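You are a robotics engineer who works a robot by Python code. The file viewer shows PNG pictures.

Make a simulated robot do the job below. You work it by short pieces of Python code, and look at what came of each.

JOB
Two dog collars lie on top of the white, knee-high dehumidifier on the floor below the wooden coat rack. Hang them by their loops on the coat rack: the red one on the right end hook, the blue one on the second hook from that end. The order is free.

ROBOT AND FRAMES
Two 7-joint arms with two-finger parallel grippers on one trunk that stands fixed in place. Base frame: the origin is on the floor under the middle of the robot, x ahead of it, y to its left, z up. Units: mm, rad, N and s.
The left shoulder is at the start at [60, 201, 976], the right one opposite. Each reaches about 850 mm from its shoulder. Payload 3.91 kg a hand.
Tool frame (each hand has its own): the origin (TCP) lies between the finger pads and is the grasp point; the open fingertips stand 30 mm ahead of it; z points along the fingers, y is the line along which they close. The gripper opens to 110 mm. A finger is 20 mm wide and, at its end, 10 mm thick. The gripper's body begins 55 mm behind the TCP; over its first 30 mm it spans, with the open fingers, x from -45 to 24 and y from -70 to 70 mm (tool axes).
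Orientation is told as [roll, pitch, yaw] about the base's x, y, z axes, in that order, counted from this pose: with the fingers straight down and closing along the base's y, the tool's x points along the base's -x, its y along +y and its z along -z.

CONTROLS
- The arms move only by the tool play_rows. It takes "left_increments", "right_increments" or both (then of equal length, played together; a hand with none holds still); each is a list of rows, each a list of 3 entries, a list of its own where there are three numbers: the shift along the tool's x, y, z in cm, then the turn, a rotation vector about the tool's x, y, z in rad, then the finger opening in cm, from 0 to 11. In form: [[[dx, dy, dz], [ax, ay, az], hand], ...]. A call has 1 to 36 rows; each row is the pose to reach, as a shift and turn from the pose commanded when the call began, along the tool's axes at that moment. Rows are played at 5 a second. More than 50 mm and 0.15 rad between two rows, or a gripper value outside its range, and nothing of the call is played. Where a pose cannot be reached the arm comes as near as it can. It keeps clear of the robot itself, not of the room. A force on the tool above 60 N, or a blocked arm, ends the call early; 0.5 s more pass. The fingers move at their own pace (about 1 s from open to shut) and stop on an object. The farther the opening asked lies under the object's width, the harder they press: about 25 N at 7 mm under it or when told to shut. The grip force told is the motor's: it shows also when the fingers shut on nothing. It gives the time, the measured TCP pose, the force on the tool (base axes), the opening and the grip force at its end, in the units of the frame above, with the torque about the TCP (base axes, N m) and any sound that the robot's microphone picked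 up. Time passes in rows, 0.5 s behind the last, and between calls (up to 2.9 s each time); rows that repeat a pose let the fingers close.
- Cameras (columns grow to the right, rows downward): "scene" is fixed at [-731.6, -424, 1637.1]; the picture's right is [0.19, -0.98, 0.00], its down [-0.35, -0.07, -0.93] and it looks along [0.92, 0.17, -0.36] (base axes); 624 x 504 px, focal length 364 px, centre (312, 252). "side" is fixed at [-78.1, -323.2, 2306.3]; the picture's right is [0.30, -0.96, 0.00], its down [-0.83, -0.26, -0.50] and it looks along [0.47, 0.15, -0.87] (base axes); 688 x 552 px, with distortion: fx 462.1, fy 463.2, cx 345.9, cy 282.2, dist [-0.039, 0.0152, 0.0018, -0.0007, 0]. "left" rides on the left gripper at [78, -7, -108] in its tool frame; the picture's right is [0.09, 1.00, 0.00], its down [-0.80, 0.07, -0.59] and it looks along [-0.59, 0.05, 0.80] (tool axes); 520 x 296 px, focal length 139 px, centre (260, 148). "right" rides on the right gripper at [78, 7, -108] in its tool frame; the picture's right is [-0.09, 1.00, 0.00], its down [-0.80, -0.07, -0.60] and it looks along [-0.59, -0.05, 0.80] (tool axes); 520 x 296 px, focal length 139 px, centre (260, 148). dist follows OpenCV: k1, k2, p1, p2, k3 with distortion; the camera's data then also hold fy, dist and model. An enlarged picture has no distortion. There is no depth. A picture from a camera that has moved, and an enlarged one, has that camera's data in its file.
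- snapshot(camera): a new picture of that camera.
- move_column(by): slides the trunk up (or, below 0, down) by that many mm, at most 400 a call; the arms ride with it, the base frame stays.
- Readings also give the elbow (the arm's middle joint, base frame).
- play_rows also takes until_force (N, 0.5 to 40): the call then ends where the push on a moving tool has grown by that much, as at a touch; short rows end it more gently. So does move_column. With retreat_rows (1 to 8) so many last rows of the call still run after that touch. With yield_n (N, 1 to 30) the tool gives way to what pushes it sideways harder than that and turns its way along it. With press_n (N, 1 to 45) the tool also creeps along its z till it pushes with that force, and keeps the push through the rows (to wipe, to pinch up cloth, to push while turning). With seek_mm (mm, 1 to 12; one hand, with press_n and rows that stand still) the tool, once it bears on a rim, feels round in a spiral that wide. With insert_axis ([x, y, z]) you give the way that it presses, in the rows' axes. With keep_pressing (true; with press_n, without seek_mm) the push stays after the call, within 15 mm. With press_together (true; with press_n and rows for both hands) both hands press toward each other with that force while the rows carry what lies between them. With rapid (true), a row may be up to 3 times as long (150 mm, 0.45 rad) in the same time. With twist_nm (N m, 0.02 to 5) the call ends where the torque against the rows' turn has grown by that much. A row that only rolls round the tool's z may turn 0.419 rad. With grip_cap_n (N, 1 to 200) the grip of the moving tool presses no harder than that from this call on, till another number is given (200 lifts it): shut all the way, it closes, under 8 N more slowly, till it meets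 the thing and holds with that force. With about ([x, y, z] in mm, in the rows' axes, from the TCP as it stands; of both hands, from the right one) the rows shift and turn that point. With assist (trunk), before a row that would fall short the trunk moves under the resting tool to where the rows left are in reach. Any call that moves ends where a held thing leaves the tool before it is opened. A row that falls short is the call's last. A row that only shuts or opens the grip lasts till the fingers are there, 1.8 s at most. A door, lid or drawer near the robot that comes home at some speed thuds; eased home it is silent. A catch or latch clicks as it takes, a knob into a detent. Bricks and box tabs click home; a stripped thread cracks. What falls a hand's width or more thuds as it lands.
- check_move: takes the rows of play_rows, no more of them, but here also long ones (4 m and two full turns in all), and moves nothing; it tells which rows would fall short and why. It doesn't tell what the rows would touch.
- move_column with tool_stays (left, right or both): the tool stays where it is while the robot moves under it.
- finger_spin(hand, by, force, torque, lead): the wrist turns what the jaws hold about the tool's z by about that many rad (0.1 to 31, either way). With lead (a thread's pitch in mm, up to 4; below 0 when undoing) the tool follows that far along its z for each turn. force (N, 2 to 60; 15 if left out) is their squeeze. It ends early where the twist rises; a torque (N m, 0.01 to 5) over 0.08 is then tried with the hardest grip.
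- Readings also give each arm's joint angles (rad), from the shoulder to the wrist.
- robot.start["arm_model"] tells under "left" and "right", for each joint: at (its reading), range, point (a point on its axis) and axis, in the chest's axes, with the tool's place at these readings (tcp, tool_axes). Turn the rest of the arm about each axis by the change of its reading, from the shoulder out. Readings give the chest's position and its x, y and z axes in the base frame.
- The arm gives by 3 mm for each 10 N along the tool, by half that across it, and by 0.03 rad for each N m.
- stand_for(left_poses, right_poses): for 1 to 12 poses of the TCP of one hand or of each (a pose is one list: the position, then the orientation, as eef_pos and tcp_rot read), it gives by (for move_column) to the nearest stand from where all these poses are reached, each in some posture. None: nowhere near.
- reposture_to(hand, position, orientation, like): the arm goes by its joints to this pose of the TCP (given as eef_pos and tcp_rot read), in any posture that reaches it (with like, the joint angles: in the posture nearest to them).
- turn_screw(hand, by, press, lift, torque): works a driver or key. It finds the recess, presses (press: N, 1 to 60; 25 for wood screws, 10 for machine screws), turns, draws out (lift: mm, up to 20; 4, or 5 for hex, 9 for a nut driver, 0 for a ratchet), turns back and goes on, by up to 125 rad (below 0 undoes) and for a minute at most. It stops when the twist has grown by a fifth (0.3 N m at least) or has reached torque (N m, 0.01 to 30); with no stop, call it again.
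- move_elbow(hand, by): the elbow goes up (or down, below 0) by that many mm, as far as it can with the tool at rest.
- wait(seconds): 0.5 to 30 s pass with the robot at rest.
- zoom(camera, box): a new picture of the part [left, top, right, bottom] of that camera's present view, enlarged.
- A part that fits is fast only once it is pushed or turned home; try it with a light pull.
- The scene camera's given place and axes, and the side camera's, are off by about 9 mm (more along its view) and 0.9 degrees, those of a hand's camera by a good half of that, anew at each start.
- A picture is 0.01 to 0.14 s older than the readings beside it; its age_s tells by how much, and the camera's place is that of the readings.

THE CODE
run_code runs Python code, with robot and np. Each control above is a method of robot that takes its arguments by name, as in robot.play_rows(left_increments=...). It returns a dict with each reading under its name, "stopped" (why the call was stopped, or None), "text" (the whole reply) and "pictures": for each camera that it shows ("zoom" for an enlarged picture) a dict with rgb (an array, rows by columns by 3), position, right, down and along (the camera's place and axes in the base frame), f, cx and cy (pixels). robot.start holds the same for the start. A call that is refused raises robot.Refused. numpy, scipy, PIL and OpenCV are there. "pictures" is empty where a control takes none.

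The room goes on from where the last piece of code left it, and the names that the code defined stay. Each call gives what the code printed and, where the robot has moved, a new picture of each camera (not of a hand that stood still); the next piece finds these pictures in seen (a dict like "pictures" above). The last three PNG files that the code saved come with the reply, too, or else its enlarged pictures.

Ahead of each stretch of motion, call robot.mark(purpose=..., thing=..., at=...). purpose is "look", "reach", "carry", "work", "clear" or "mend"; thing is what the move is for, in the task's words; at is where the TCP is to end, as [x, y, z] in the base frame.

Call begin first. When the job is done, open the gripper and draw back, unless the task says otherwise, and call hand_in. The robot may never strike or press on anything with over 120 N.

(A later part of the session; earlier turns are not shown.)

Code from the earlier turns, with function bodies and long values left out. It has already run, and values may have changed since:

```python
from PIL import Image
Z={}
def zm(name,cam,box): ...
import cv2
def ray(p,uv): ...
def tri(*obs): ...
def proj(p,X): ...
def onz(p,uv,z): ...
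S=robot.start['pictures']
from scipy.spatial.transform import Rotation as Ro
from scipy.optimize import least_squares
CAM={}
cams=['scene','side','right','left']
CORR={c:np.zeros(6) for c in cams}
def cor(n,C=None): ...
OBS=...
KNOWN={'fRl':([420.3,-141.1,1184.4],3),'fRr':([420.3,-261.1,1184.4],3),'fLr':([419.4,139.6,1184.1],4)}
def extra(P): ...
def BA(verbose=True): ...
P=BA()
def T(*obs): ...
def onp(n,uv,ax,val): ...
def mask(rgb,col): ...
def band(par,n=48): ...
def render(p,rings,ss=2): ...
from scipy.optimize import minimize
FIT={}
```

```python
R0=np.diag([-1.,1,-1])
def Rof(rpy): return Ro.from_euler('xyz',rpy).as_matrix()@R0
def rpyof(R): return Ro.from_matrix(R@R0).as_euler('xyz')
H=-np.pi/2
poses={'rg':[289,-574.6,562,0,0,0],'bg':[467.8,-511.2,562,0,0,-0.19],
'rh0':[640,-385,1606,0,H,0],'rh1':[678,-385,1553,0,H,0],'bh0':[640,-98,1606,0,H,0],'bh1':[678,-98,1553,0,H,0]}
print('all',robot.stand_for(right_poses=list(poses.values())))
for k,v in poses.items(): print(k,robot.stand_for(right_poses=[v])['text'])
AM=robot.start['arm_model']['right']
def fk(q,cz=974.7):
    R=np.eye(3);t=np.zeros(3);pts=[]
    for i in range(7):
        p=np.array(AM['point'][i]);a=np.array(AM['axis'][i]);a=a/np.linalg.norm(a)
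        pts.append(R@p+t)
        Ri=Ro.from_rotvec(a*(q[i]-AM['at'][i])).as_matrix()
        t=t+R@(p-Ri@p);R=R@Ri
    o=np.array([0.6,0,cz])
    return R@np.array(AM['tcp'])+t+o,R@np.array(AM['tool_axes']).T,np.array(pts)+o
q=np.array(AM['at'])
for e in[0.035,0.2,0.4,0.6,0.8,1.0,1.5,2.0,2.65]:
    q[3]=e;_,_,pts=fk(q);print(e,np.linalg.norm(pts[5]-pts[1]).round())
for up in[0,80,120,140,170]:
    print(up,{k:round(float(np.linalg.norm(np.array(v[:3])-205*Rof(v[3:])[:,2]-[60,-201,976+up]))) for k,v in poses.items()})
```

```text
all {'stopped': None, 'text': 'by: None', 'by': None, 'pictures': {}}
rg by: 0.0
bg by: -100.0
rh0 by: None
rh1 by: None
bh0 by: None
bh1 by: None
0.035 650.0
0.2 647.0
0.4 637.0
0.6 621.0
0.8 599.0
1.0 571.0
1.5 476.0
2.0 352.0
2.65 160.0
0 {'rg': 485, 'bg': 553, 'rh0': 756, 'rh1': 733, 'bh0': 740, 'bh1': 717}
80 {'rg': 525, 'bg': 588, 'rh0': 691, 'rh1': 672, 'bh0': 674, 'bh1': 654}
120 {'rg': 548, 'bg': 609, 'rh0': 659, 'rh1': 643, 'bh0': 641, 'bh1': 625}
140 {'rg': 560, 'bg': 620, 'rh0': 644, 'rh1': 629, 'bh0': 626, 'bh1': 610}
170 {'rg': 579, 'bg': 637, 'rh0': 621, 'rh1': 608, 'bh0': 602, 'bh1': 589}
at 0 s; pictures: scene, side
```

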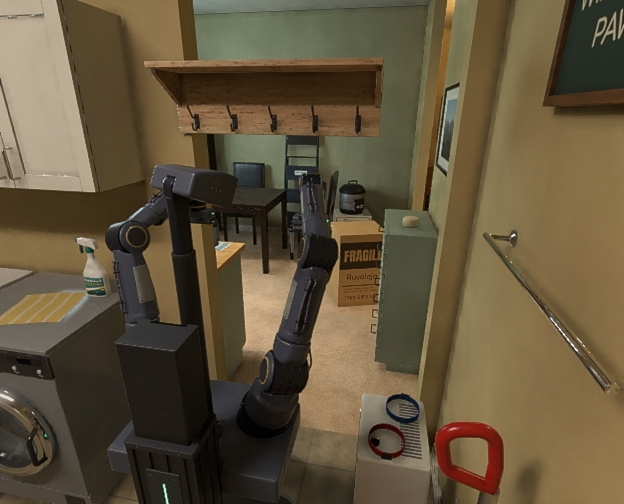

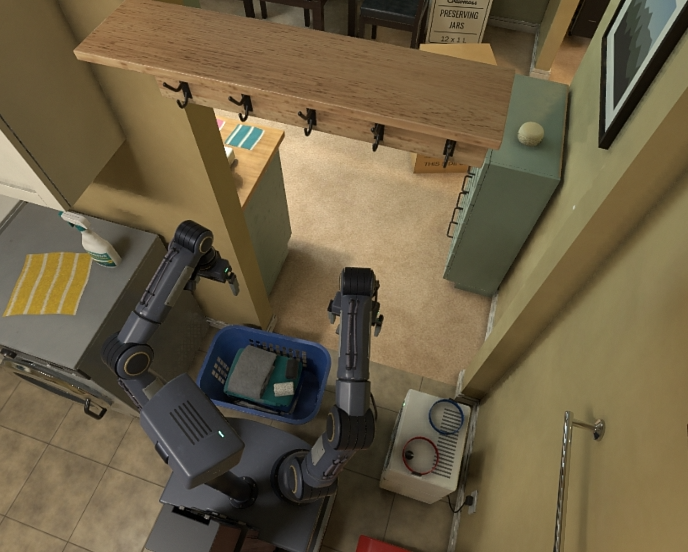

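```python
LO,HI=np.array(AM['range']).T
def ik(p,R,up,q0=None,w=0.0):
    q0=np.array(AM['at']) if q0 is None else np.clip(q0,LO+.021,HI-.021)
    def f(q):
        a,B,_=fk(q,974.7+up)
        return np.r_[(a-p),200*Ro.from_matrix(B@R.T).as_rotvec(),0.3*(q-q0)]
    r=least_squares(f,q0,bounds=(LO+.02,HI-.02))
    return r.x,np.linalg.norm(r.fun[:6])
for k,v in poses.items():
    for up in([0,80,140] if 'g' in k else[140,170]):
        q,e=ik(np.array(v[:3]),Rof(v[3:]),up);print(k,up,q.round(2),round(e,1),fk(q,974.7+up)[2][3].round())
for z in[1606,1545,1490]:
    for pit in[-1.57,-1.75,-1.9,-2.1]:
        print(z,pit,robot.stand_for(right_poses=[[650,-330,z,0,pit,0]])['by'],robot.stand_for(right_poses=[[650,-160,z,0,pit,0]])['by'])
CMD=dict(p=np.array(robot.start['right_eef_pos'],float),R=Rof(robot.start['right_tcp_rot']))
def row(p,R,g,C=None):
    C=C or CMD
    return [(C['R'].T@(np.array(p)-C['p'])/10).tolist(),Ro.from_matrix(C['R'].T@R).as_rotvec().tolist(),float(g)]
for k,v in poses.items():
    print(k,robot.check_move(right_increments=[row(v[:3],Rof(v[3:]),4)])['text'])
```

```text
rg 0 [ 1.11  1.02  0.05  1.46 -0.54  0.41 -0.61] 0.0 [ 188. -504. 1054.]
rg 80 [ 1.13  1.24  0.06  1.27 -0.6   0.37 -0.59] 0.0 [ 195. -511. 1057.]
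rg 140 [ 1.15  1.43  0.07  1.07 -0.58  0.38 -0.64] 0.0 [ 195. -505. 1056.]
bg 0 [ 0.69  1.21 -0.06  1.11 -0.35  0.63 -0.25] 0.0 [ 302. -432. 1019.]
bg 80 [ 0.74  1.43 -0.05  0.88 -0.36  0.62 -0.28] 0.0 [ 306. -430. 1021.]
bg 140 [ 0.77  1.64 -0.05  0.61 -0.33  0.67 -0.33] 0.0 [ 300. -414. 1012.]
rh0 140 [ 0.03  0.51  0.1   0.25 -0.08  0.82 -0.35] 0.0 [ 222. -308. 1391.]
rh0 170 [ 0.08  0.37  0.09  0.58 -0.01  0.62 -0.38] 0.0 [ 181. -319. 1438.]
rh1 140 [ 0.11  0.48  0.15  0.5  -0.05  0.59 -0.38] 0.0 [ 215. -320. 1391.]
rh1 170 [ 0.18  0.41  0.2   0.71 -0.02  0.45 -0.41] 0.0 [ 193. -330. 1428.]
bh0 140 [-0.71  0.58 -0.28  0.54 -0.77  0.71  0.45] 0.0 [ 199. -186. 1423.]
bh0 170 [-0.73  0.5  -0.29  0.76 -0.92  0.61  0.62] 0.0 [ 179. -202. 1461.]
bh1 140 [-0.67  0.59 -0.33  0.69 -0.82  0.54  0.59] 0.0 [ 206. -188. 1419.]
bh1 170 [-0.71  0.55 -0.4   0.87 -0.95  0.45  0.77] 0.0 [ 192. -192. 1456.]
1606 -1.57 None None
1606 -1.75 None None
1606 -1.9 None 100.0
1606 -2.1 100.0 100.0
1545 -1.57 None 100.0
1545 -1.75 100.0 100.0
1545 -1.9 100.0 100.0
1545 -2.1 100.0 100.0
1490 -1.57 100.0 100.0
1490 -1.75 100.0 100.0
1490 -1.9 100.0 100.0
1490 -2.1 100.0 100.0
rg every row is in reach
bg every row is in reach
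rh0 right hand would fall short: row 1 (row 1: joint 4, 6 at its end (1 is at the shoulder); short by 299.0 mm and 0.977 rad; the last pose is in reach with the trunk moved by 150.0 mm; with assist the robot looks for a place from which the rows are in reach)
rh1 right hand would fall short: row 1 (row 1: joint 4 at its end (1 is at the shoulder); short by 244.0 mm and 0.82 rad; the last pose is in reach with the trunk moved by 150.0 mm; with assist the robot looks for a place from which the rows are in reach)
bh0 right hand would fall short: row 1 (row 1: joint 4 at its end (1 is at the shoulder); short by 275.0 mm and 0.942 rad; the last pose is in reach with the trunk moved by 150.0 mm; with assist the robot looks for a place from which the rows are in reach)
bh1 right hand would fall short: row 1 (row 1: joint 4 at its end (1 is at the shoulder); short by 220.0 mm and 0.785 rad; the last pose is in reach with the trunk moved by 150.0 mm; with assist the robot looks for a place from which the rows are in reach)
at 0 s; pictures: scene, side
```

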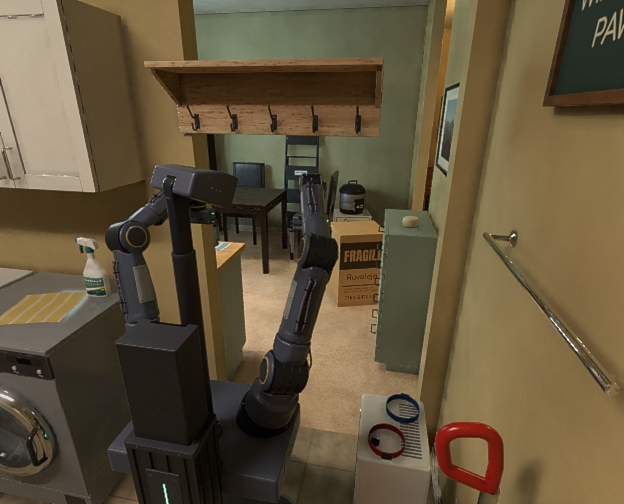

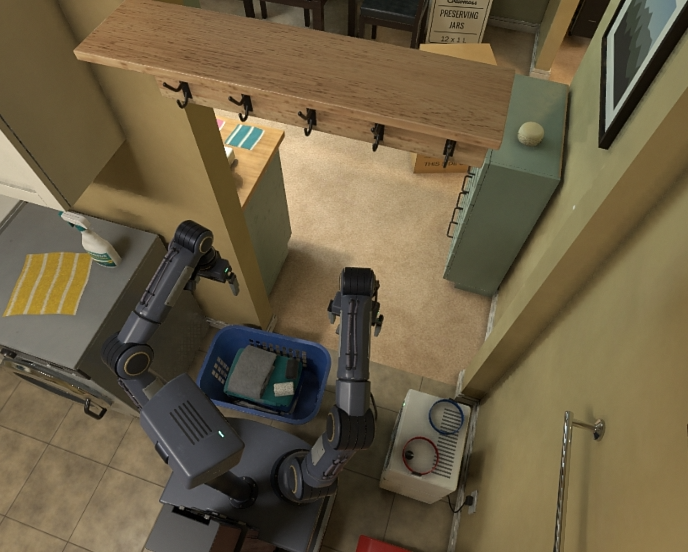

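```python
from scipy.special import comb
def Rz(a): return Ro.from_euler('z',a).as_matrix()
def Ry(a): return Ro.from_euler('y',a).as_matrix()
CMD['g']=11.
def bez(pts,u):
    pts=np.array(pts,float);n=len(pts)-1
    return sum(comb(n,i)*(u**i*(1-u)**(n-i))[:,None]*pts[i] for i in range(n+1))
def sstep(x): x=np.clip(x,0,1);return x*x*(3-2*x)
def trap(t,a=0.25):
    v=1/(1-a);t=np.clip(t,0,1)
    return np.where(t<a,v*t*t/(2*a),np.where(t>1-a,1-v*(1-t)**2/(2*a),v*(t-a/2)))
def path(ctrl,R1,g1,n,rs=(0,1),gs=(0,1),a=0.25,C=None):
    C=C or CMD
    u=np.linspace(0,1,400);Q=bez([C['p']]+list(ctrl),u)
    L=np.r_[0,np.cumsum(np.linalg.norm(np.diff(Q,axis=0),axis=1))]+u*1e-6;L/=L[-1]
    rv=Ro.from_matrix(C['R'].T@R1).as_rotvec();out=[]
    for s in trap(np.arange(1,n+1)/n,a):
        p=np.array([np.interp(s,L,Q[:,i]) for i in range(3)])
        r=float(trap((s-rs[0])/(rs[1]-rs[0]),0.15))
        out.append((p,C['R']@Ro.from_rotvec(rv*r).as_matrix(),C['g']+(g1-C['g'])*float(np.clip((s-gs[0])/(gs[1]-gs[0]),0,1))))
    return out
def stats(W):
    A=[(CMD['p'],CMD['R'],0)]+W
    return len(W),round(max(np.linalg.norm(a[0]-b[0]) for a,b in zip(A,A[1:])),1),round(max(Ro.from_matrix(a[1].T@b[1]).magnitude() for a,b in zip(A,A[1:])),3)
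def check(W):
    t=robot.check_move(right_increments=[row(*w) for w in W])['text'];print(stats(W),t);return t.startswith('every')
def play(W,**kw):
    global last
    last=r=robot.play_rows(right_increments=[row(*w) for w in W],**kw)
    print(r['text'])
    if r['stopped'] is None: CMD.update(p=np.array(W[-1][0]),R=W[-1][1],g=W[-1][2])
    else: CMD.update(p=np.array(r['right_eef_pos'],float),R=Rof(r['right_tcp_rot']))
    print('STOP',r['stopped'],'err',(np.array(r['right_eef_pos'])-W[-1][0]).round(1),Ro.from_matrix(Rof(r['right_tcp_rot'])@W[-1][1].T).as_rotvec().round(3))
    return r
RAD=63.3
ang=np.radians(230)
cR=np.array([289.1,-511.3])
gR=np.r_[cR+RAD*np.array([np.cos(ang),np.sin(ang)]),562]
RgR=Rz(ang-1.5*np.pi)@R0
pre=gR+[0,0,55]
W=path([[370,-420,1080],pre+[0,0,230],pre],RgR,4.0,22,rs=(0,.85),gs=(.1,.7))
q=np.array(AM['at'])
for w in W[::3]:
    q,e=ik(w[0],w[1],0,q);print(w[0].round(),q.round(2),round(e,1),fk(q)[2][3].round())
if check(W):
    robot.mark(purpose='reach',thing='red dog collar',at=gR.tolist())
    r=play(W)
```

```text
[ 420. -205. 1212.] [-0.47  0.28 -0.12  1.   -0.32  1.97  0.25] 0.0 [ 141. -274. 1295.]
[ 406. -255. 1178.] [-0.39  0.16 -0.17  1.19 -0.33  1.86  0.17] 0.0 [ 110. -296. 1295.]
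[ 373. -347. 1099.] [-0.23  0.01 -0.32  1.49 -0.35  1.61  0.09] 0.0 [  63. -316. 1293.]
[ 333. -431.  999.] [-0.05 -0.01 -0.51  1.72 -0.33  1.28 -0.03] 0.0 [  56. -317. 1292.]
[ 294. -497.  887.] [ 0.24  0.17 -0.63  1.84 -0.17  0.91 -0.22] 0.0 [ 115. -328. 1283.]
[ 263. -542.  762.] [ 0.62  0.47 -0.5   1.83  0.08  0.58 -0.4 ] 0.0 [ 184. -389. 1227.]
[ 249. -559.  654.] [ 0.86  0.75 -0.33  1.73  0.16  0.38 -0.51] 0.0 [ 209. -450. 1149.]
[ 248. -560.  617.] [ 0.91  0.85 -0.3   1.68  0.17  0.33 -0.53] 0.0 [ 215. -465. 1117.]
(22, np.float64(45.4), 0.058) every row is in reach
time: 5.5
left_eef_pos: [420.5, 200.2, 1214.0]
left_tcp_rot: [0.001, 0.002, 0.0]
left_contact_force: [0.1, 0.4, 0.5]
left_ft_torque: [-0.02, -0.03, -0.02]
left_grip_width: 110.1
left_grasp_force: 0.0
left_joint angles: [-0.51, 0.278, -0.162, 0.997, -0.309, 1.977, 0.243]
left_elbow: [142.1, 270.8, 1298.2]
right_eef_pos: [248.0, -561.4, 615.8]
right_tcp_rot: [0.002, 0.003, -0.696]
right_contact_force: [-0.1, 0.3, -0.3]
right_ft_torque: [-0.01, -0.01, 0.0]
right_grip_width: 39.3
right_grasp_force: 0.0
right_joint angles: [0.876, 0.852, -0.349, 1.686, 0.297, 0.335, -0.639]
right_elbow: [221.0, -462.7, 1116.3]
right joints allow a turn about the tool's z of: [4.363, -3.491]
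trunk travel left (down, up): [-420.0, 170.0]
chest position: [2.1, -0.1, 975.7]
chest axes: [[1.0, 0.0, -0.0014], [0.0, 1.0, 0.0009], [0.0014, -0.0009, 1.0]]
STOP None err [-0.4 -1.6 -1.2] [0.003 0.001 0.002]
at 6 s; pictures: scene, right, side
```

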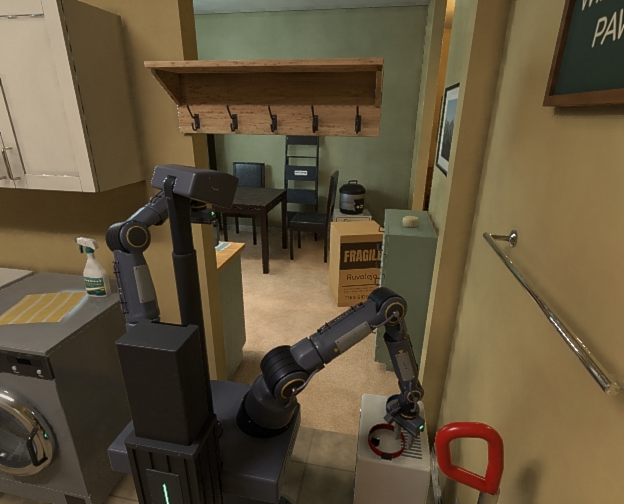

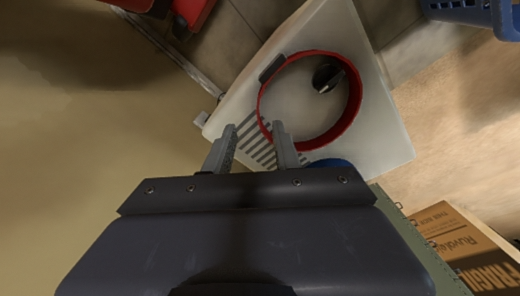

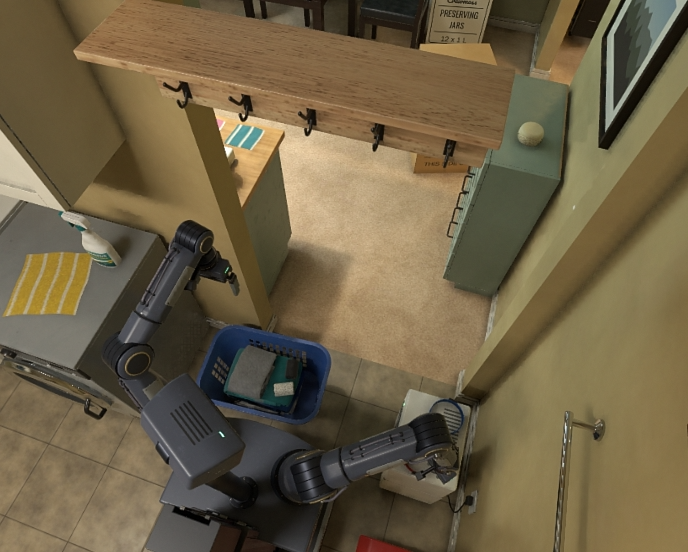

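```python
def zm(name,cam,box,save=True):
    p=robot.zoom(camera=cam,box=box)['pictures']['zoom']; Z[name]=p;CAM[name]=cam
    if save: Image.fromarray(p['rgb']).save(name+'.png')
    return p
def show(n,curves=(),pts=(),k=2,gam=.7):
    im=(255*(cv2.resize(Z[n]['rgb'],None,fx=k,fy=k,interpolation=cv2.INTER_CUBIC)/255.)**gam).astype(np.uint8).copy()
    p=cor(n)
    for c in curves: cv2.polylines(im,[np.round(proj(p,c)*k).astype(np.int32)],False,(0,255,0),1)
    for X in pts: cv2.drawMarker(im,tuple(int(v) for v in np.round(proj(p,X)*k)),(255,255,0),cv2.MARKER_CROSS,9,1)
    Image.fromarray(im).save(n+'.png')
def tips(r):
    p=np.array(r['right_eef_pos']);R=Rof(r['right_tcp_rot']);w=r['right_grip_width']/2
    return [p+R@[x,s*(w+t),30] for x in(-10,10) for s in(-1,1) for t in(0,10)]
zm('r_pre','right',[200,40,400,170],False);zm('sc_pre','scene',[350,380,445,470],False)
b=band(FIT['red'])
for n in['r_pre','sc_pre']: show(n,[b[0],b[3]],tips(last)+[P['knob'],P['gnr']])
```

```text
at 6 s; pictures: r_pre.png, sc_pre.png
```

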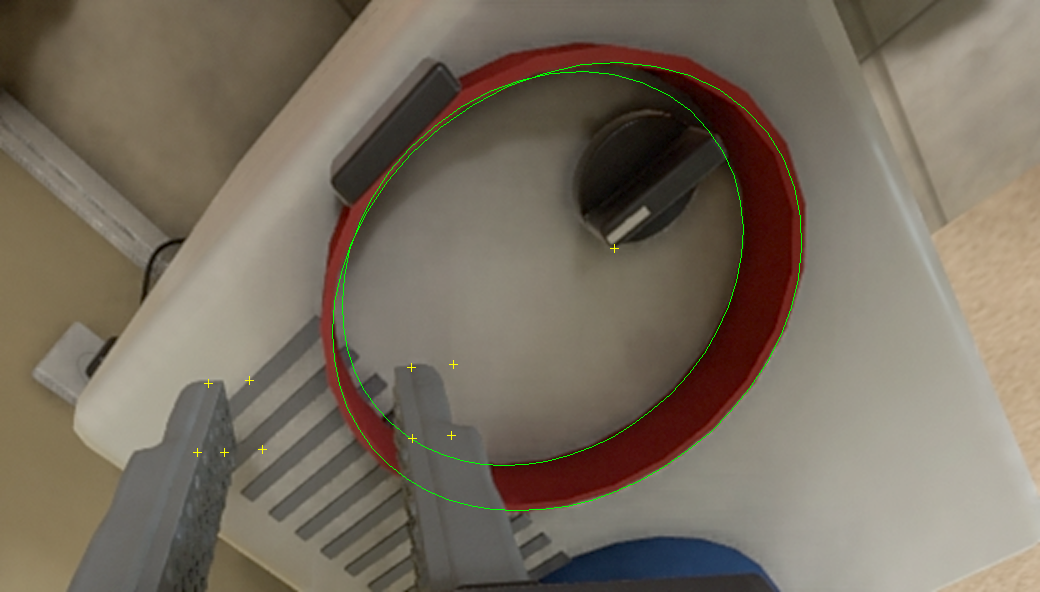

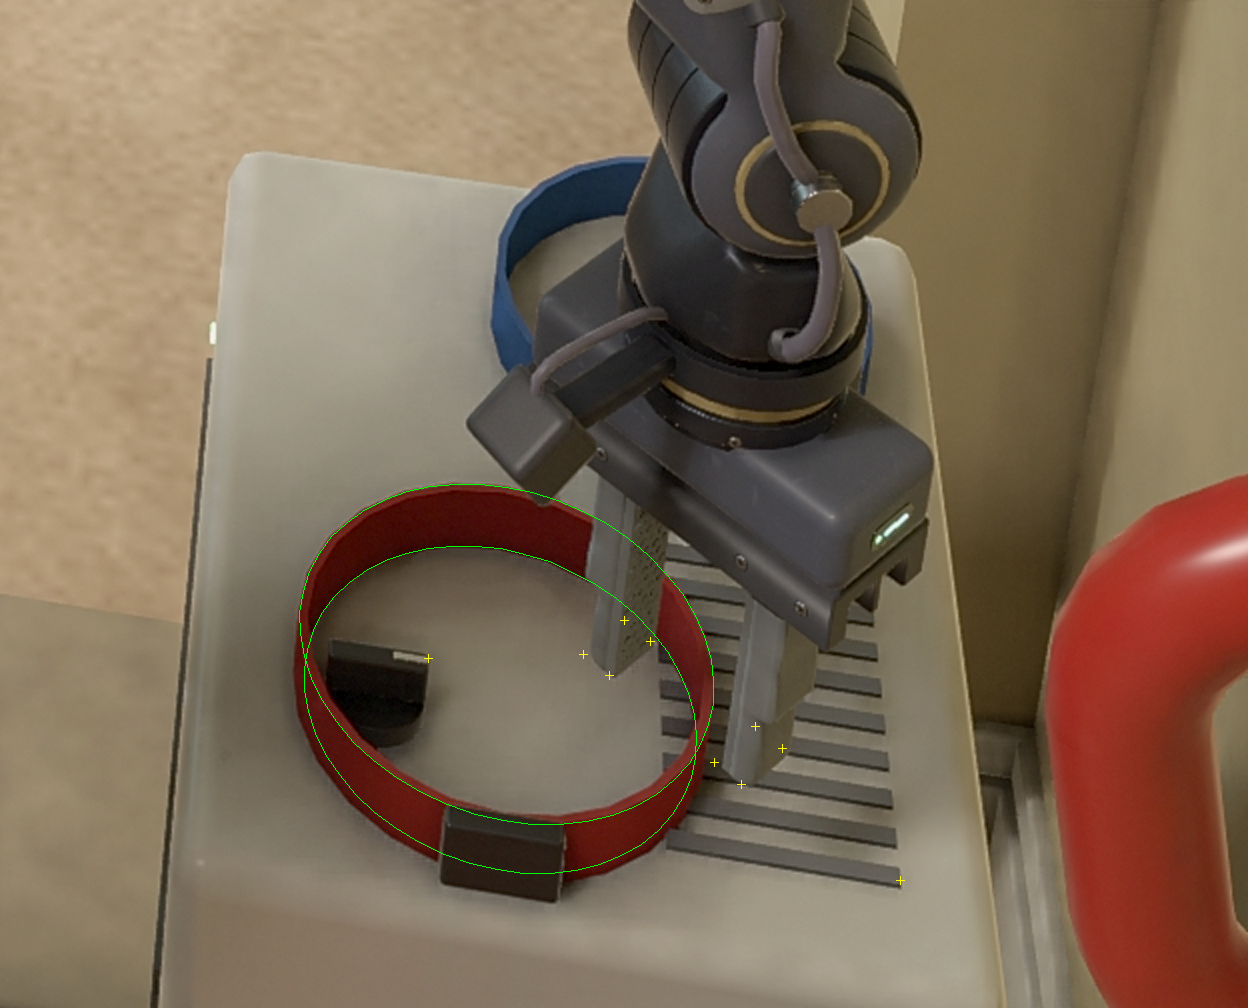

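```python
pm=np.array(last['right_eef_pos']);Rm=Rof(last['right_tcp_rot'])
OBS['knob'].append(('r_pre',(610/2,241/2)))
OBS['mid']=[('r_pre',(309/2,374/2)),('sc_pre',(668/2,722/2))];KNOWN['mid']=(pm+Rm@[9.5,0,29.5],0.7)
OBS['g4']=[('r_pre',(246/2,497/2)),('sc_col',(917/2,763/2)),('sd_col',(877/2,884/2))]
OBS['g5']=[('r_pre',(273/2,518/2)),('sc_col',(913/2,725/2)),('sd_col',(885/2,841/2))]
for k in['g4','g5']: print(T(*OBS[k][1:]),proj(cor('r_pre'),T(*OBS[k][1:])[0])*2)
```

```text
(array([ 290.3, -632.4,  527.8]), [0.3, 0.3]) [282.12856384 515.48043145]
(array([ 304.5, -632.4,  527.9]), [0.2, 0.2]) [307.87488781 534.86811297]
at 6 s; pictures: none, as the robot has not moved
```

```python
OBS['g4'][0]=('r_pre',(273/2,517/2));OBS['g5'][0]=('r_pre',(299/2,537/2))
P=BA()
def band(par,n=48):
    cx,cy,z0,h,a,th=par[:6]
    t=np.linspace(0,2*np.pi,n+1)
    return [np.c_[cx+(a+dr)*np.cos(t),cy+(a+dr)*np.sin(t),np.full(n+1,z)] for dr in(-th/2,th/2) for z in(z0,z0+h)]
for col,ns in[('red',['sd_col','sc_col','r_col','r_pre']),('blue',['sd_col','sc_col','r_col','l_col'])]:
    ims=[(cor(n),mask(Z[n]['rgb'],col).astype(float),Z[n]['rgb'].max(2)>45) for n in ns]
    f=lambda x:sum((np.abs(render(p,band(x))-m)*(v|(m>0))).sum() for p,m,v in ims)
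    x0=np.r_[FIT[col][:5],3]
    res=minimize(f,x0,method='Nelder-Mead',options=dict(initial_simplex=np.vstack([x0,x0+np.eye(6)*1.5]),maxfev=400))
    FIT[col]=res.x;print(col,np.array2string(res.x,precision=1,suppress_small=True))
b=band(FIT['red'])
for n in['r_pre','sc_pre']: show(n,[b[0],b[3]],tips(last)+[P['knob'],P['gnr']])
```

```text
scene [-0.4 -3.  16.3] [-0.26  0.14 -0.51]
side [ 2.8 -3.2 -3.9] [ 0.26  0.23 -0.35]
right [5.9 1.8 2.2] [-0.04  0.14 -0.18]
left [ 1.2 -0.7  1.3] [-0.07  0.05  0.75]
h1tip [ 651.4 -319.9 1654.2] [3.7 1.9 3.1] [[-0.5, 0.0], [0.5, 0.1]]
h2tip [ 651.4 -159.6 1654.3] [3.8 2.1 3.2] [[-0.6, -0.0], [0.5, 0.1]]
h1ball [ 651.  -320.3 1648.9] [3.7 1.9 3.1] [[-0.4, 0.3], [0.3, 0.1]]
h2ball [ 651.1 -160.1 1648.9] [3.7 2.1 3.1] [[0.1, 0.1], [-0.1, -0.0]]
h5ball [ 651.9  320.7 1648.8] [4.2 3.1 3.2] [[0.2, -0.3], [-0.1, -0.0]]
h4ball [ 652.   160.7 1648.9] [4.  2.7 3.2] [[0.2, -0.1], [-0.1, -0.0]]
h5low [ 675.7  321.2 1585.8] [4.1 3.2 3.3] [[-0.1, -0.0], [0.1, 0.0]]
h4low [ 675.3  160.6 1586.3] [3.9 2.7 3.3] [[-0.1, -0.0], [0.1, 0.0]]
h1BL [ 714.1 -309.5 1566. ] [3.6 1.9 3.1] [[-0.4, 0.0], [0.4, 0.1]]
h1BR [ 715.4 -331.2 1565.8] [3.6 1.9 3.1] [[0.2, -0.0], [-0.2, -0.0]]
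h2BR [ 715.3 -170.7 1565.7] [3.7 2.1 3.2] [[0.7, 0.0], [-0.6, -0.1]]
h5BR [ 715.1  310.6 1565.9] [4.1 3.2 3.4] [[0.2, 0.0], [-0.1, -0.0]]
h4BR [ 715.   150.  1565.7] [3.9 2.7 3.3] [[0.5, 0.1], [-0.3, -0.0]]
knob [ 278.8 -485.4  554.8] [1.4 0.9 2.2] [[-0.4, -0.0], [-0.5, -0.2], [-0.7, 0.0], [0.1, -0.1], [-0.3, 0.2]]
gnr [ 247.6 -630.2  530.1] [1.6 1.2 2.2] [[0.1, 0.1], [-0.6, 0.0], [-0.5, 0.5]]
gfl [ 485.8 -560.4  530.1] [1.9 1.3 2.2] [[-0.1, 0.2], [0.3, -0.6], [-0.0, -0.3], [-0.1, -0.2]]
led [ 468.9 -409.2  488.6] [1.9 1.2 2.5] [[0.1, -0.1], [-0.1, -0.0], [-0.3, 0.0], [0.4, -0.3]]
bh1 [505.1 493.  172.8] [ 4.5  6.4 14.4] [[0.1, -0.0], [-0.0, -0.4], [0.1, 0.3]]
bh2 [436.2 488.9 169.6] [ 3.9  5.9 13.3] [[0.1, 0.2], [0.2, -0.1], [0.0, 0.4]]
sock [445.2 119.6 247.6] [3.  2.4 9.2] [[0.2, 0.5], [1.0, 1.0], [-0.1, -0.2]]
fRl [ 417.7 -140.6 1183.4] [2.  1.5 2.9] [[0.2, -0.3]]
fRr [ 417.8 -262.3 1183.3] [1.9 1.4 2.9] [[-0.1, -0.4]]
fLr [ 419.9  141.1 1184.9] [2.4 2.3 3.6] [[0.1, 0.1]]
railend [ 307.6 -713.9 1323.9] [3.  2.  3.7] [[1.0, -0.2], [-0.5, -0.2]]
boxBL [2140.7 -122.5    2.2] [10.7  5.6  7.6] [[0.1, 0.7], [-0.0, -0.1]]
mid [ 240.4 -555.4  586.4] [0.7 0.7 0.7] [[0.5, 0.1], [0.1, 0.1]]
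g4 [ 289.7 -630.4  530.5] [1.6 1.2 2.3] [[0.2, -0.3], [0.0, -0.2], [0.3, 0.3]]
g5 [ 303.8 -630.3  530.8] [1.7 1.2 2.3] [[0.3, -0.3], [0.1, -0.2], [0.3, 0.4]]
red [ 288.8 -509.4  530.    24.1   63.1    3.2]
blue [ 454.8 -571.4  530.2   23.3   63.     2.8]
at 6 s; pictures: r_pre.png, sc_pre.png
```

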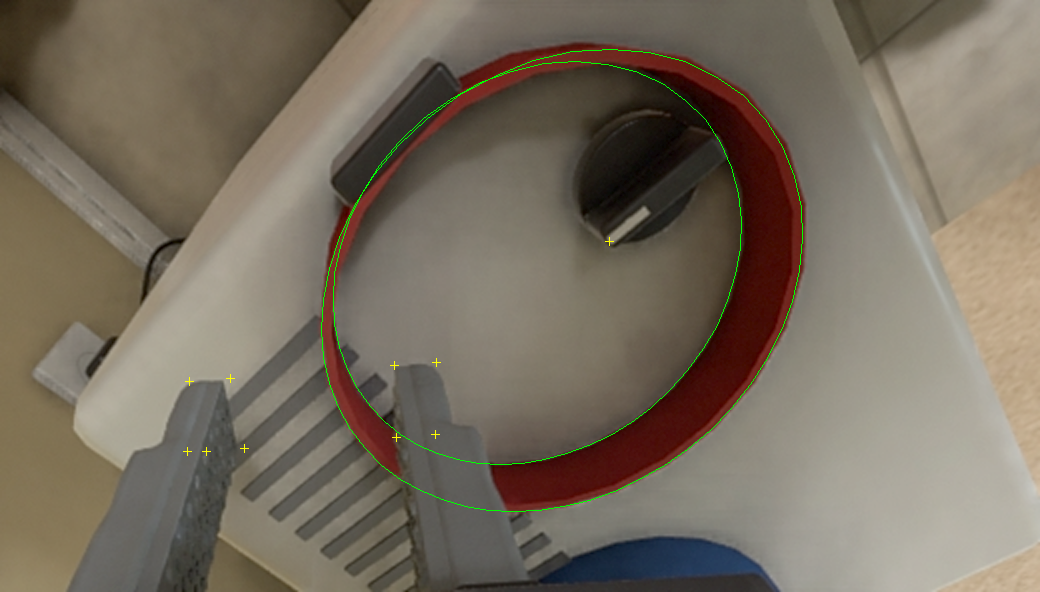

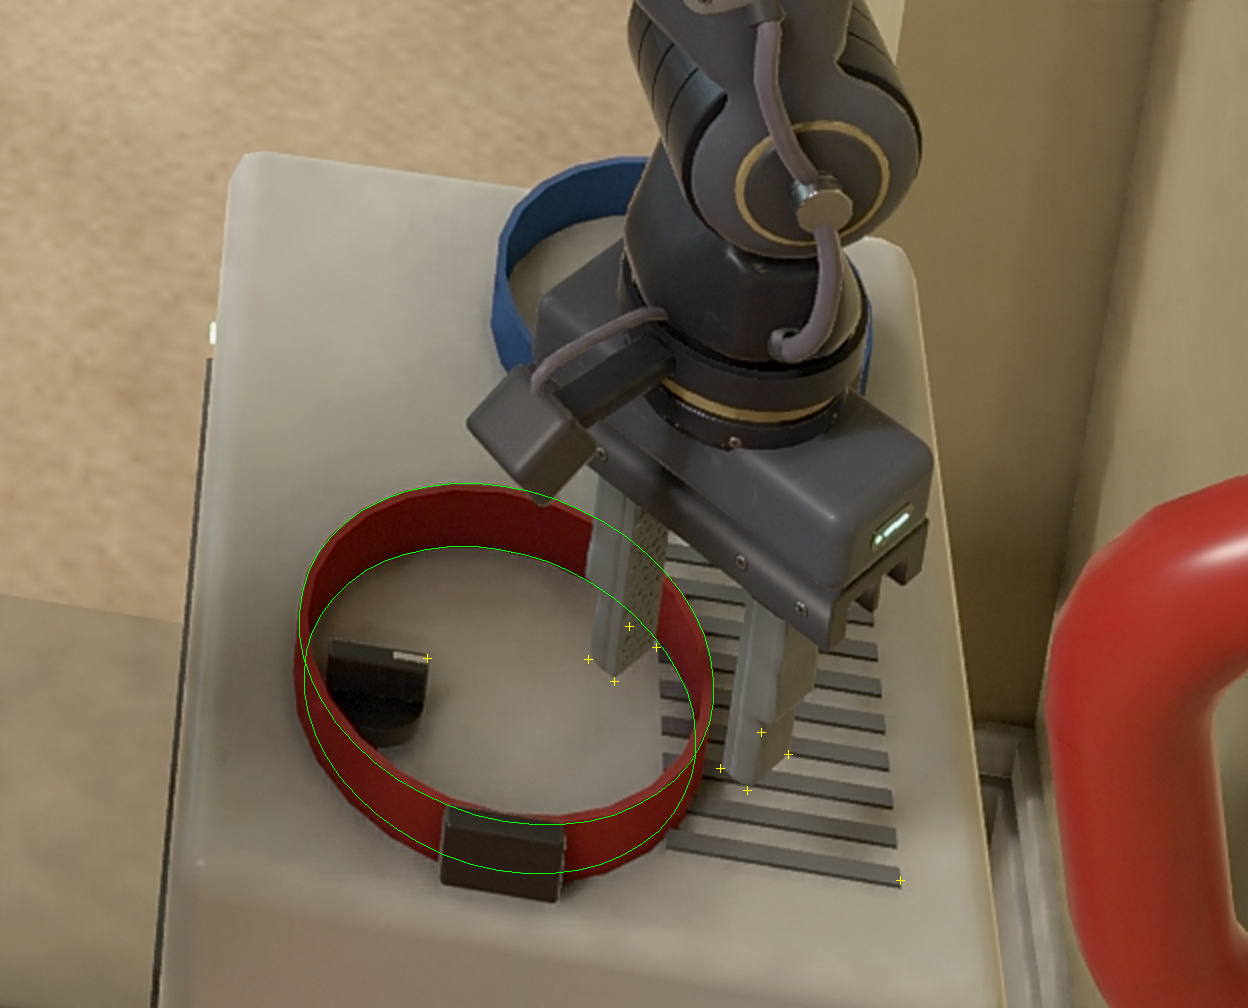

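```python
CMD['p']=CMD['p']+np.array([-0.4,-1.3,-1.0])
cR=FIT['red'][:2]
gR=np.r_[cR+62.3*np.array([np.cos(ang),np.sin(ang)]),564.5]
W=path([gR],RgR,2.4,6,a=.4)
W+=[(gR,RgR,0.)]
robot.mark(purpose='reach',thing='red dog collar',at=gR.tolist())
r=play(W)
zm('r_g','right',[200,40,440,190],False);zm('sc_g','scene',[350,380,445,470],False)
for n in['r_g','sc_g']: show(n,[b[0],b[3]],[P['knob'],P['gnr']])
```

```text
time: 7.7
left_eef_pos: [420.4, 200.5, 1214.0]
left_tcp_rot: [0.0, 0.002, 0.0]
left_contact_force: [0.7, 0.2, 0.1]
left_ft_torque: [0.02, 0.0, 0.0]
left_grip_width: 110.1
left_grasp_force: 0.1
left_joint angles: [-0.51, 0.278, -0.162, 0.997, -0.309, 1.977, 0.243]
left_elbow: [142.1, 270.8, 1298.2]
right_eef_pos: [247.4, -555.1, 566.9]
right_tcp_rot: [0.002, 0.001, -0.694]
right_contact_force: [-2.0, 1.7, 0.7]
right_ft_torque: [-0.01, -0.02, 0.27]
right_grip_width: 7.4
right_grasp_force: 24.5
right_joint angles: [0.929, 0.984, -0.295, 1.62, 0.307, 0.258, -0.651]
right_elbow: [231.5, -478.3, 1074.3]
right joints allow a turn about the tool's z of: [4.363, -3.491]
trunk travel left (down, up): [-420.0, 170.0]
chest position: [2.0, 0.1, 975.7]
chest axes: [[1.0, 0.0, -0.0013], [0.0, 1.0, 0.0008], [0.0013, -0.0008, 1.0]]
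STOP None err [-1.3  2.   2.4] [ 0.002 -0.001  0.004]
at 8 s; pictures: scene, right, side, r_g.png, sc_g.png
```

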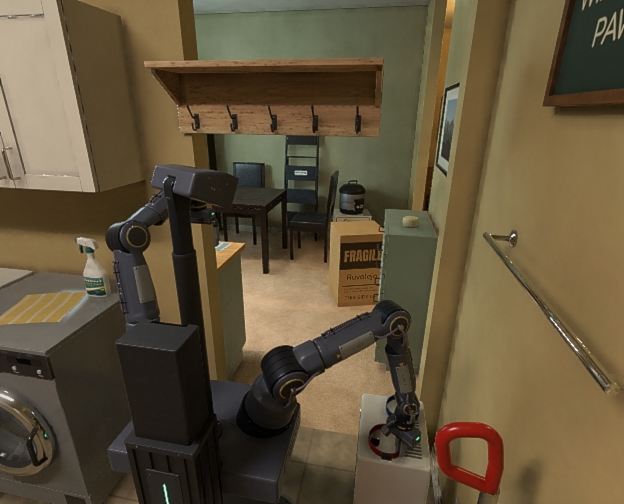

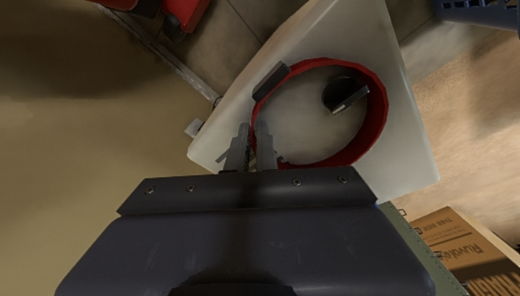

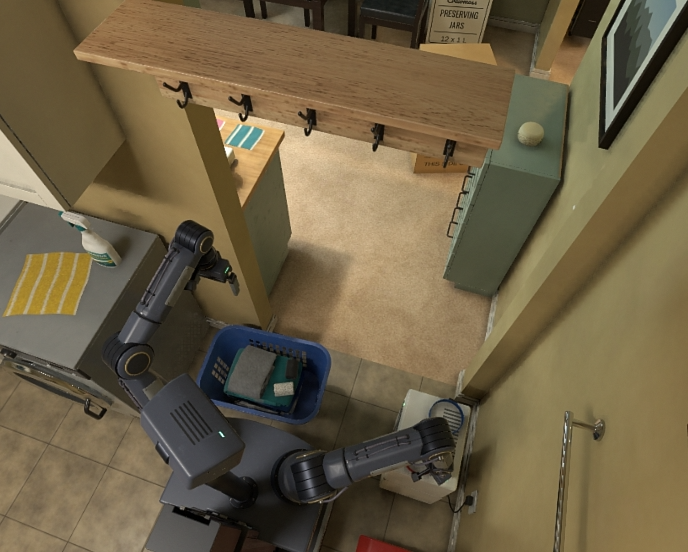

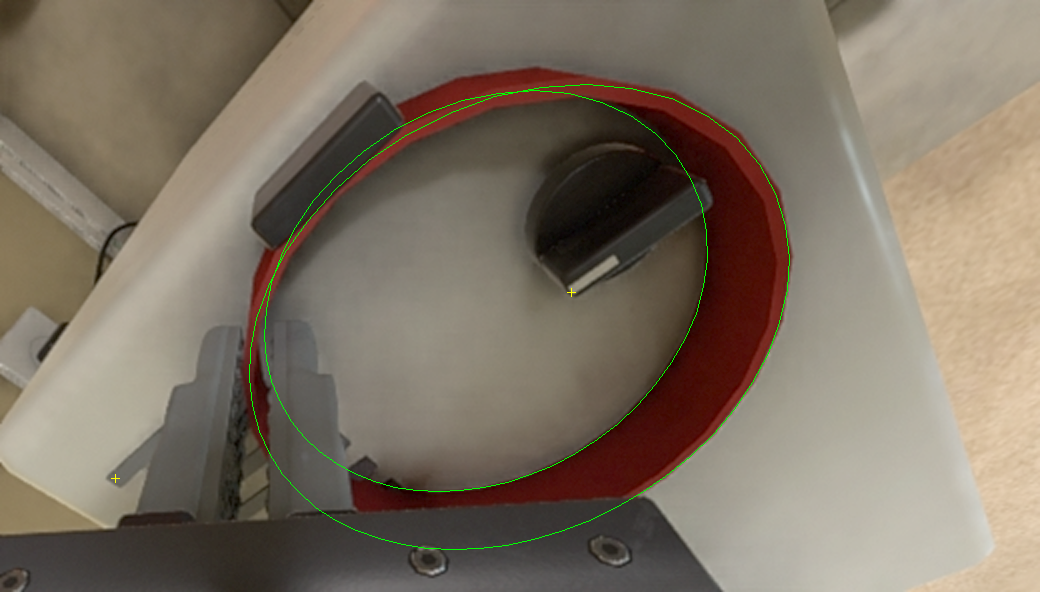

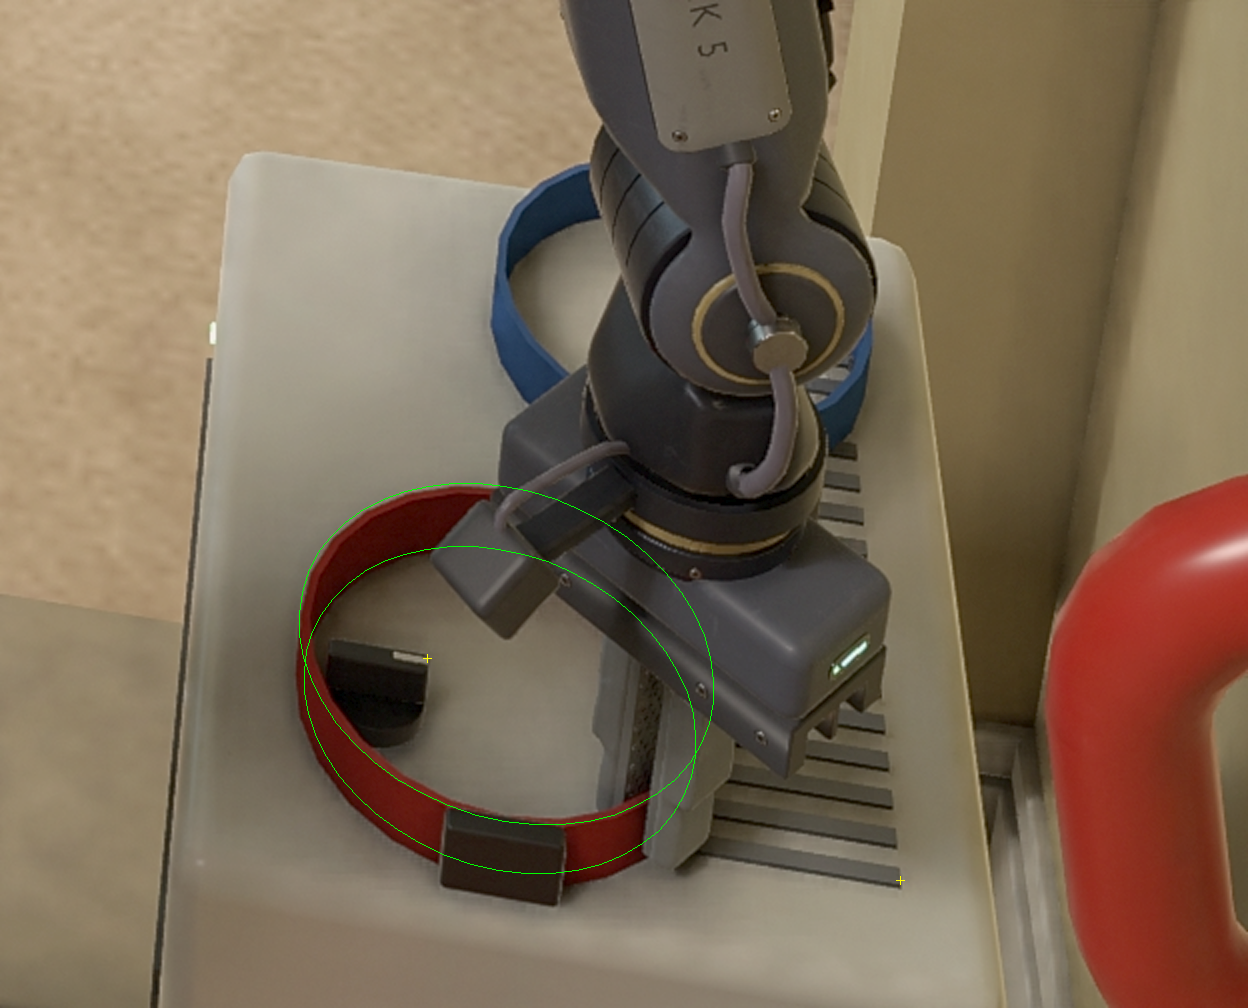

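```python
RgR=Rz(np.radians(11))@RgR
W=path([gR+[0,0.3,1.0]],RgR,0.,4,a=.4)
robot.mark(purpose='mend',thing='red dog collar',at=W[-1][0].tolist())
r=play(W)
zm('r_g','right',[200,40,440,190],False);zm('sc_g','scene',[350,380,445,470],False)
for n in['r_g','sc_g']: show(n,[b[0],b[3]],[P['knob'],P['gnr']])
```

```text
time: 8.8
left_eef_pos: [420.5, 200.2, 1214.0]
left_tcp_rot: [0.001, 0.002, 0.0]
left_contact_force: [0.0, 0.2, 0.4]
left_ft_torque: [0.01, 0.0, 0.01]
left_grip_width: 110.1
left_grasp_force: 0.1
left_joint angles: [-0.511, 0.278, -0.162, 0.997, -0.309, 1.977, 0.243]
left_elbow: [142.1, 270.8, 1298.2]
right_eef_pos: [249.9, -556.9, 566.4]
right_tcp_rot: [0.003, 0.003, -0.509]
right_contact_force: [0.0, 1.1, 0.0]
right_ft_torque: [-0.07, 0.01, -0.02]
right_grip_width: 6.5
right_grasp_force: 25.1
right_joint angles: [0.946, 0.983, -0.271, 1.611, 0.222, 0.264, -0.761]
right_elbow: [224.8, -479.5, 1075.1]
right joints allow a turn about the tool's z of: [4.538, -3.316]
trunk travel left (down, up): [-420.0, 170.0]
chest position: [2.1, -0.1, 975.7]
chest axes: [[1.0, 0.0001, -0.0015], [-0.0001, 1.0, 0.0009], [0.0015, -0.0009, 1.0]]
STOP None err [ 1.2 -0.1  0.9] [ 0.004  0.001 -0.003]
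at 9 s; pictures: scene, right, side, r_g.png, sc_g.png
```

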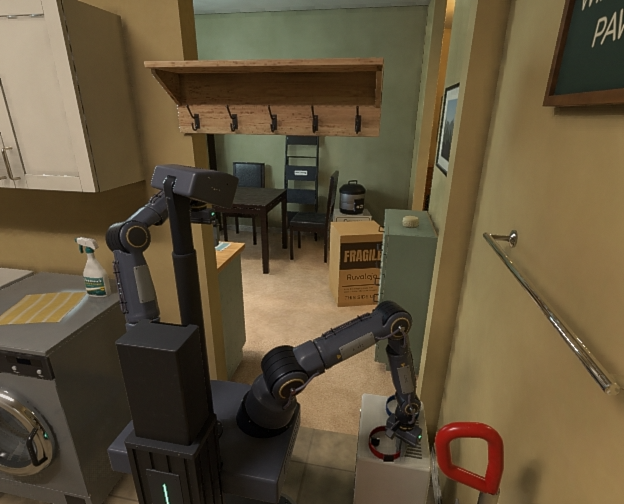

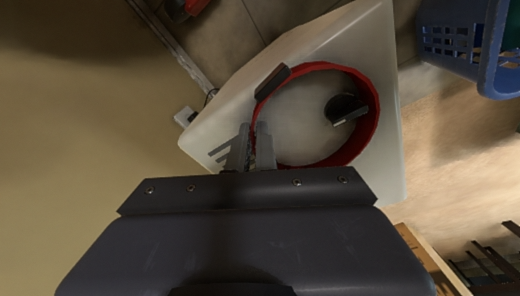

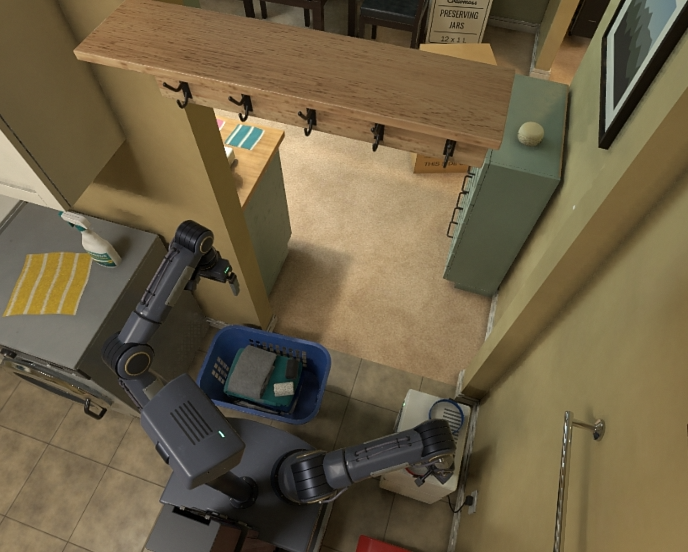

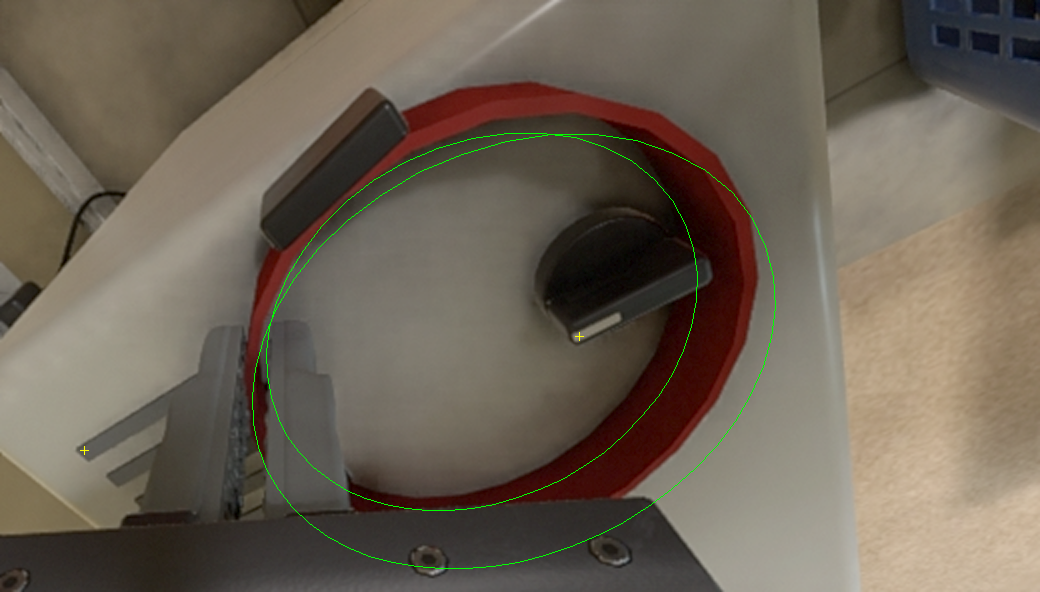

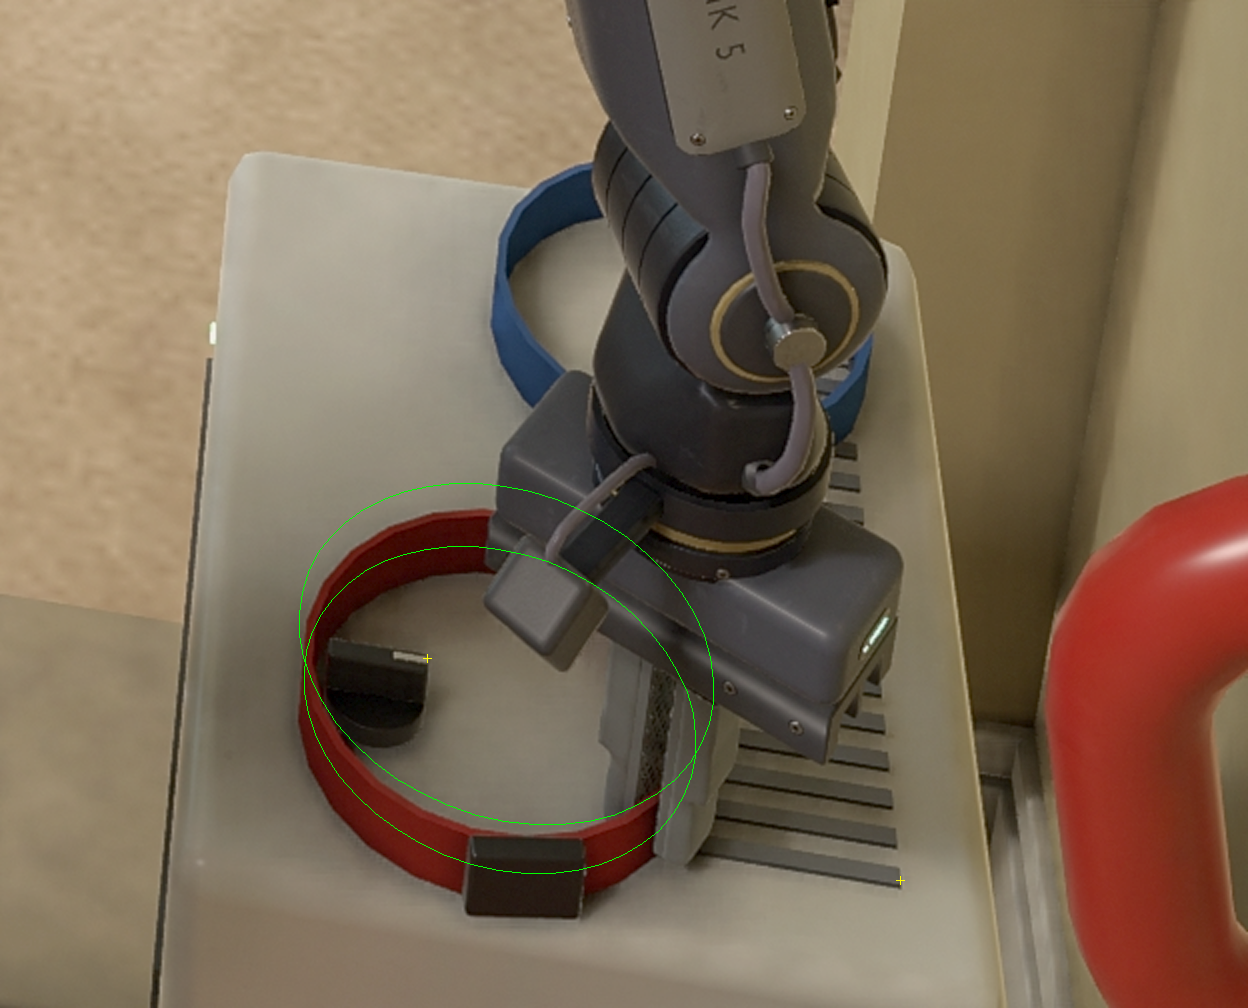

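```python
def ringpts(c,Rr,h=24.,a=63.1,th=3.1,n=48):
    t=np.linspace(0,2*np.pi,n+1)
    return [np.c_[(a+dr)*np.cos(t),(a+dr)*np.sin(t),np.full(n+1,z)]@Rr.T+c for dr in(-th/2,th/2) for z in(h/2,-h/2)]
def meas(r=None):
    r=r or last;return np.array(r['right_eef_pos'],float),Rof(r['right_tcp_rot'])
def inhand(x,pR): 
    p,R=pR;return p+R@x[:3],R@Ro.from_rotvec(np.radians([x[3],x[4],0])).as_matrix()
def fithand(col,ns,x0,pR=None):
    pR=pR or meas()
    ims=[(cor(n),mask(Z[n]['rgb'],col).astype(float),Z[n]['rgb'].max(2)>45) for n in ns]
    f=lambda x:sum((np.abs(render(p,ringpts(*inhand(x,pR)))-m)*(v|(m>0))).sum() for p,m,v in ims)
    x0=np.array(x0,float)
    res=minimize(f,x0,method='Nelder-Mead',options=dict(initial_simplex=np.vstack([x0,x0+np.eye(5)*2]),maxfev=350))
    print(col,np.array2string(res.x,precision=1,suppress_small=True),'centre',inhand(res.x,pR)[0].round(1));return res.x
hR=fithand('red',['r_g','sc_g'],[0,63,24,0,0])
c,Rr=inhand(hR,meas());kn=onp('sd_col',(203,382),2,539)
print(kn,kn[:2]-c[:2],61.5-np.linalg.norm(kn[:2]-c[:2])-17)
bb=ringpts(c,Rr);show('r_g',[bb[0],bb[3]])
```

```text
red [-4.7 57.1 26.1  4.  -0.7] centre [ 281.8 -509.2  540.4]
[ 277.9 -470.1  539. ] [-3.9444224  39.12351772] 5.178147207267543
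at 9 s; pictures: r_g.png
```

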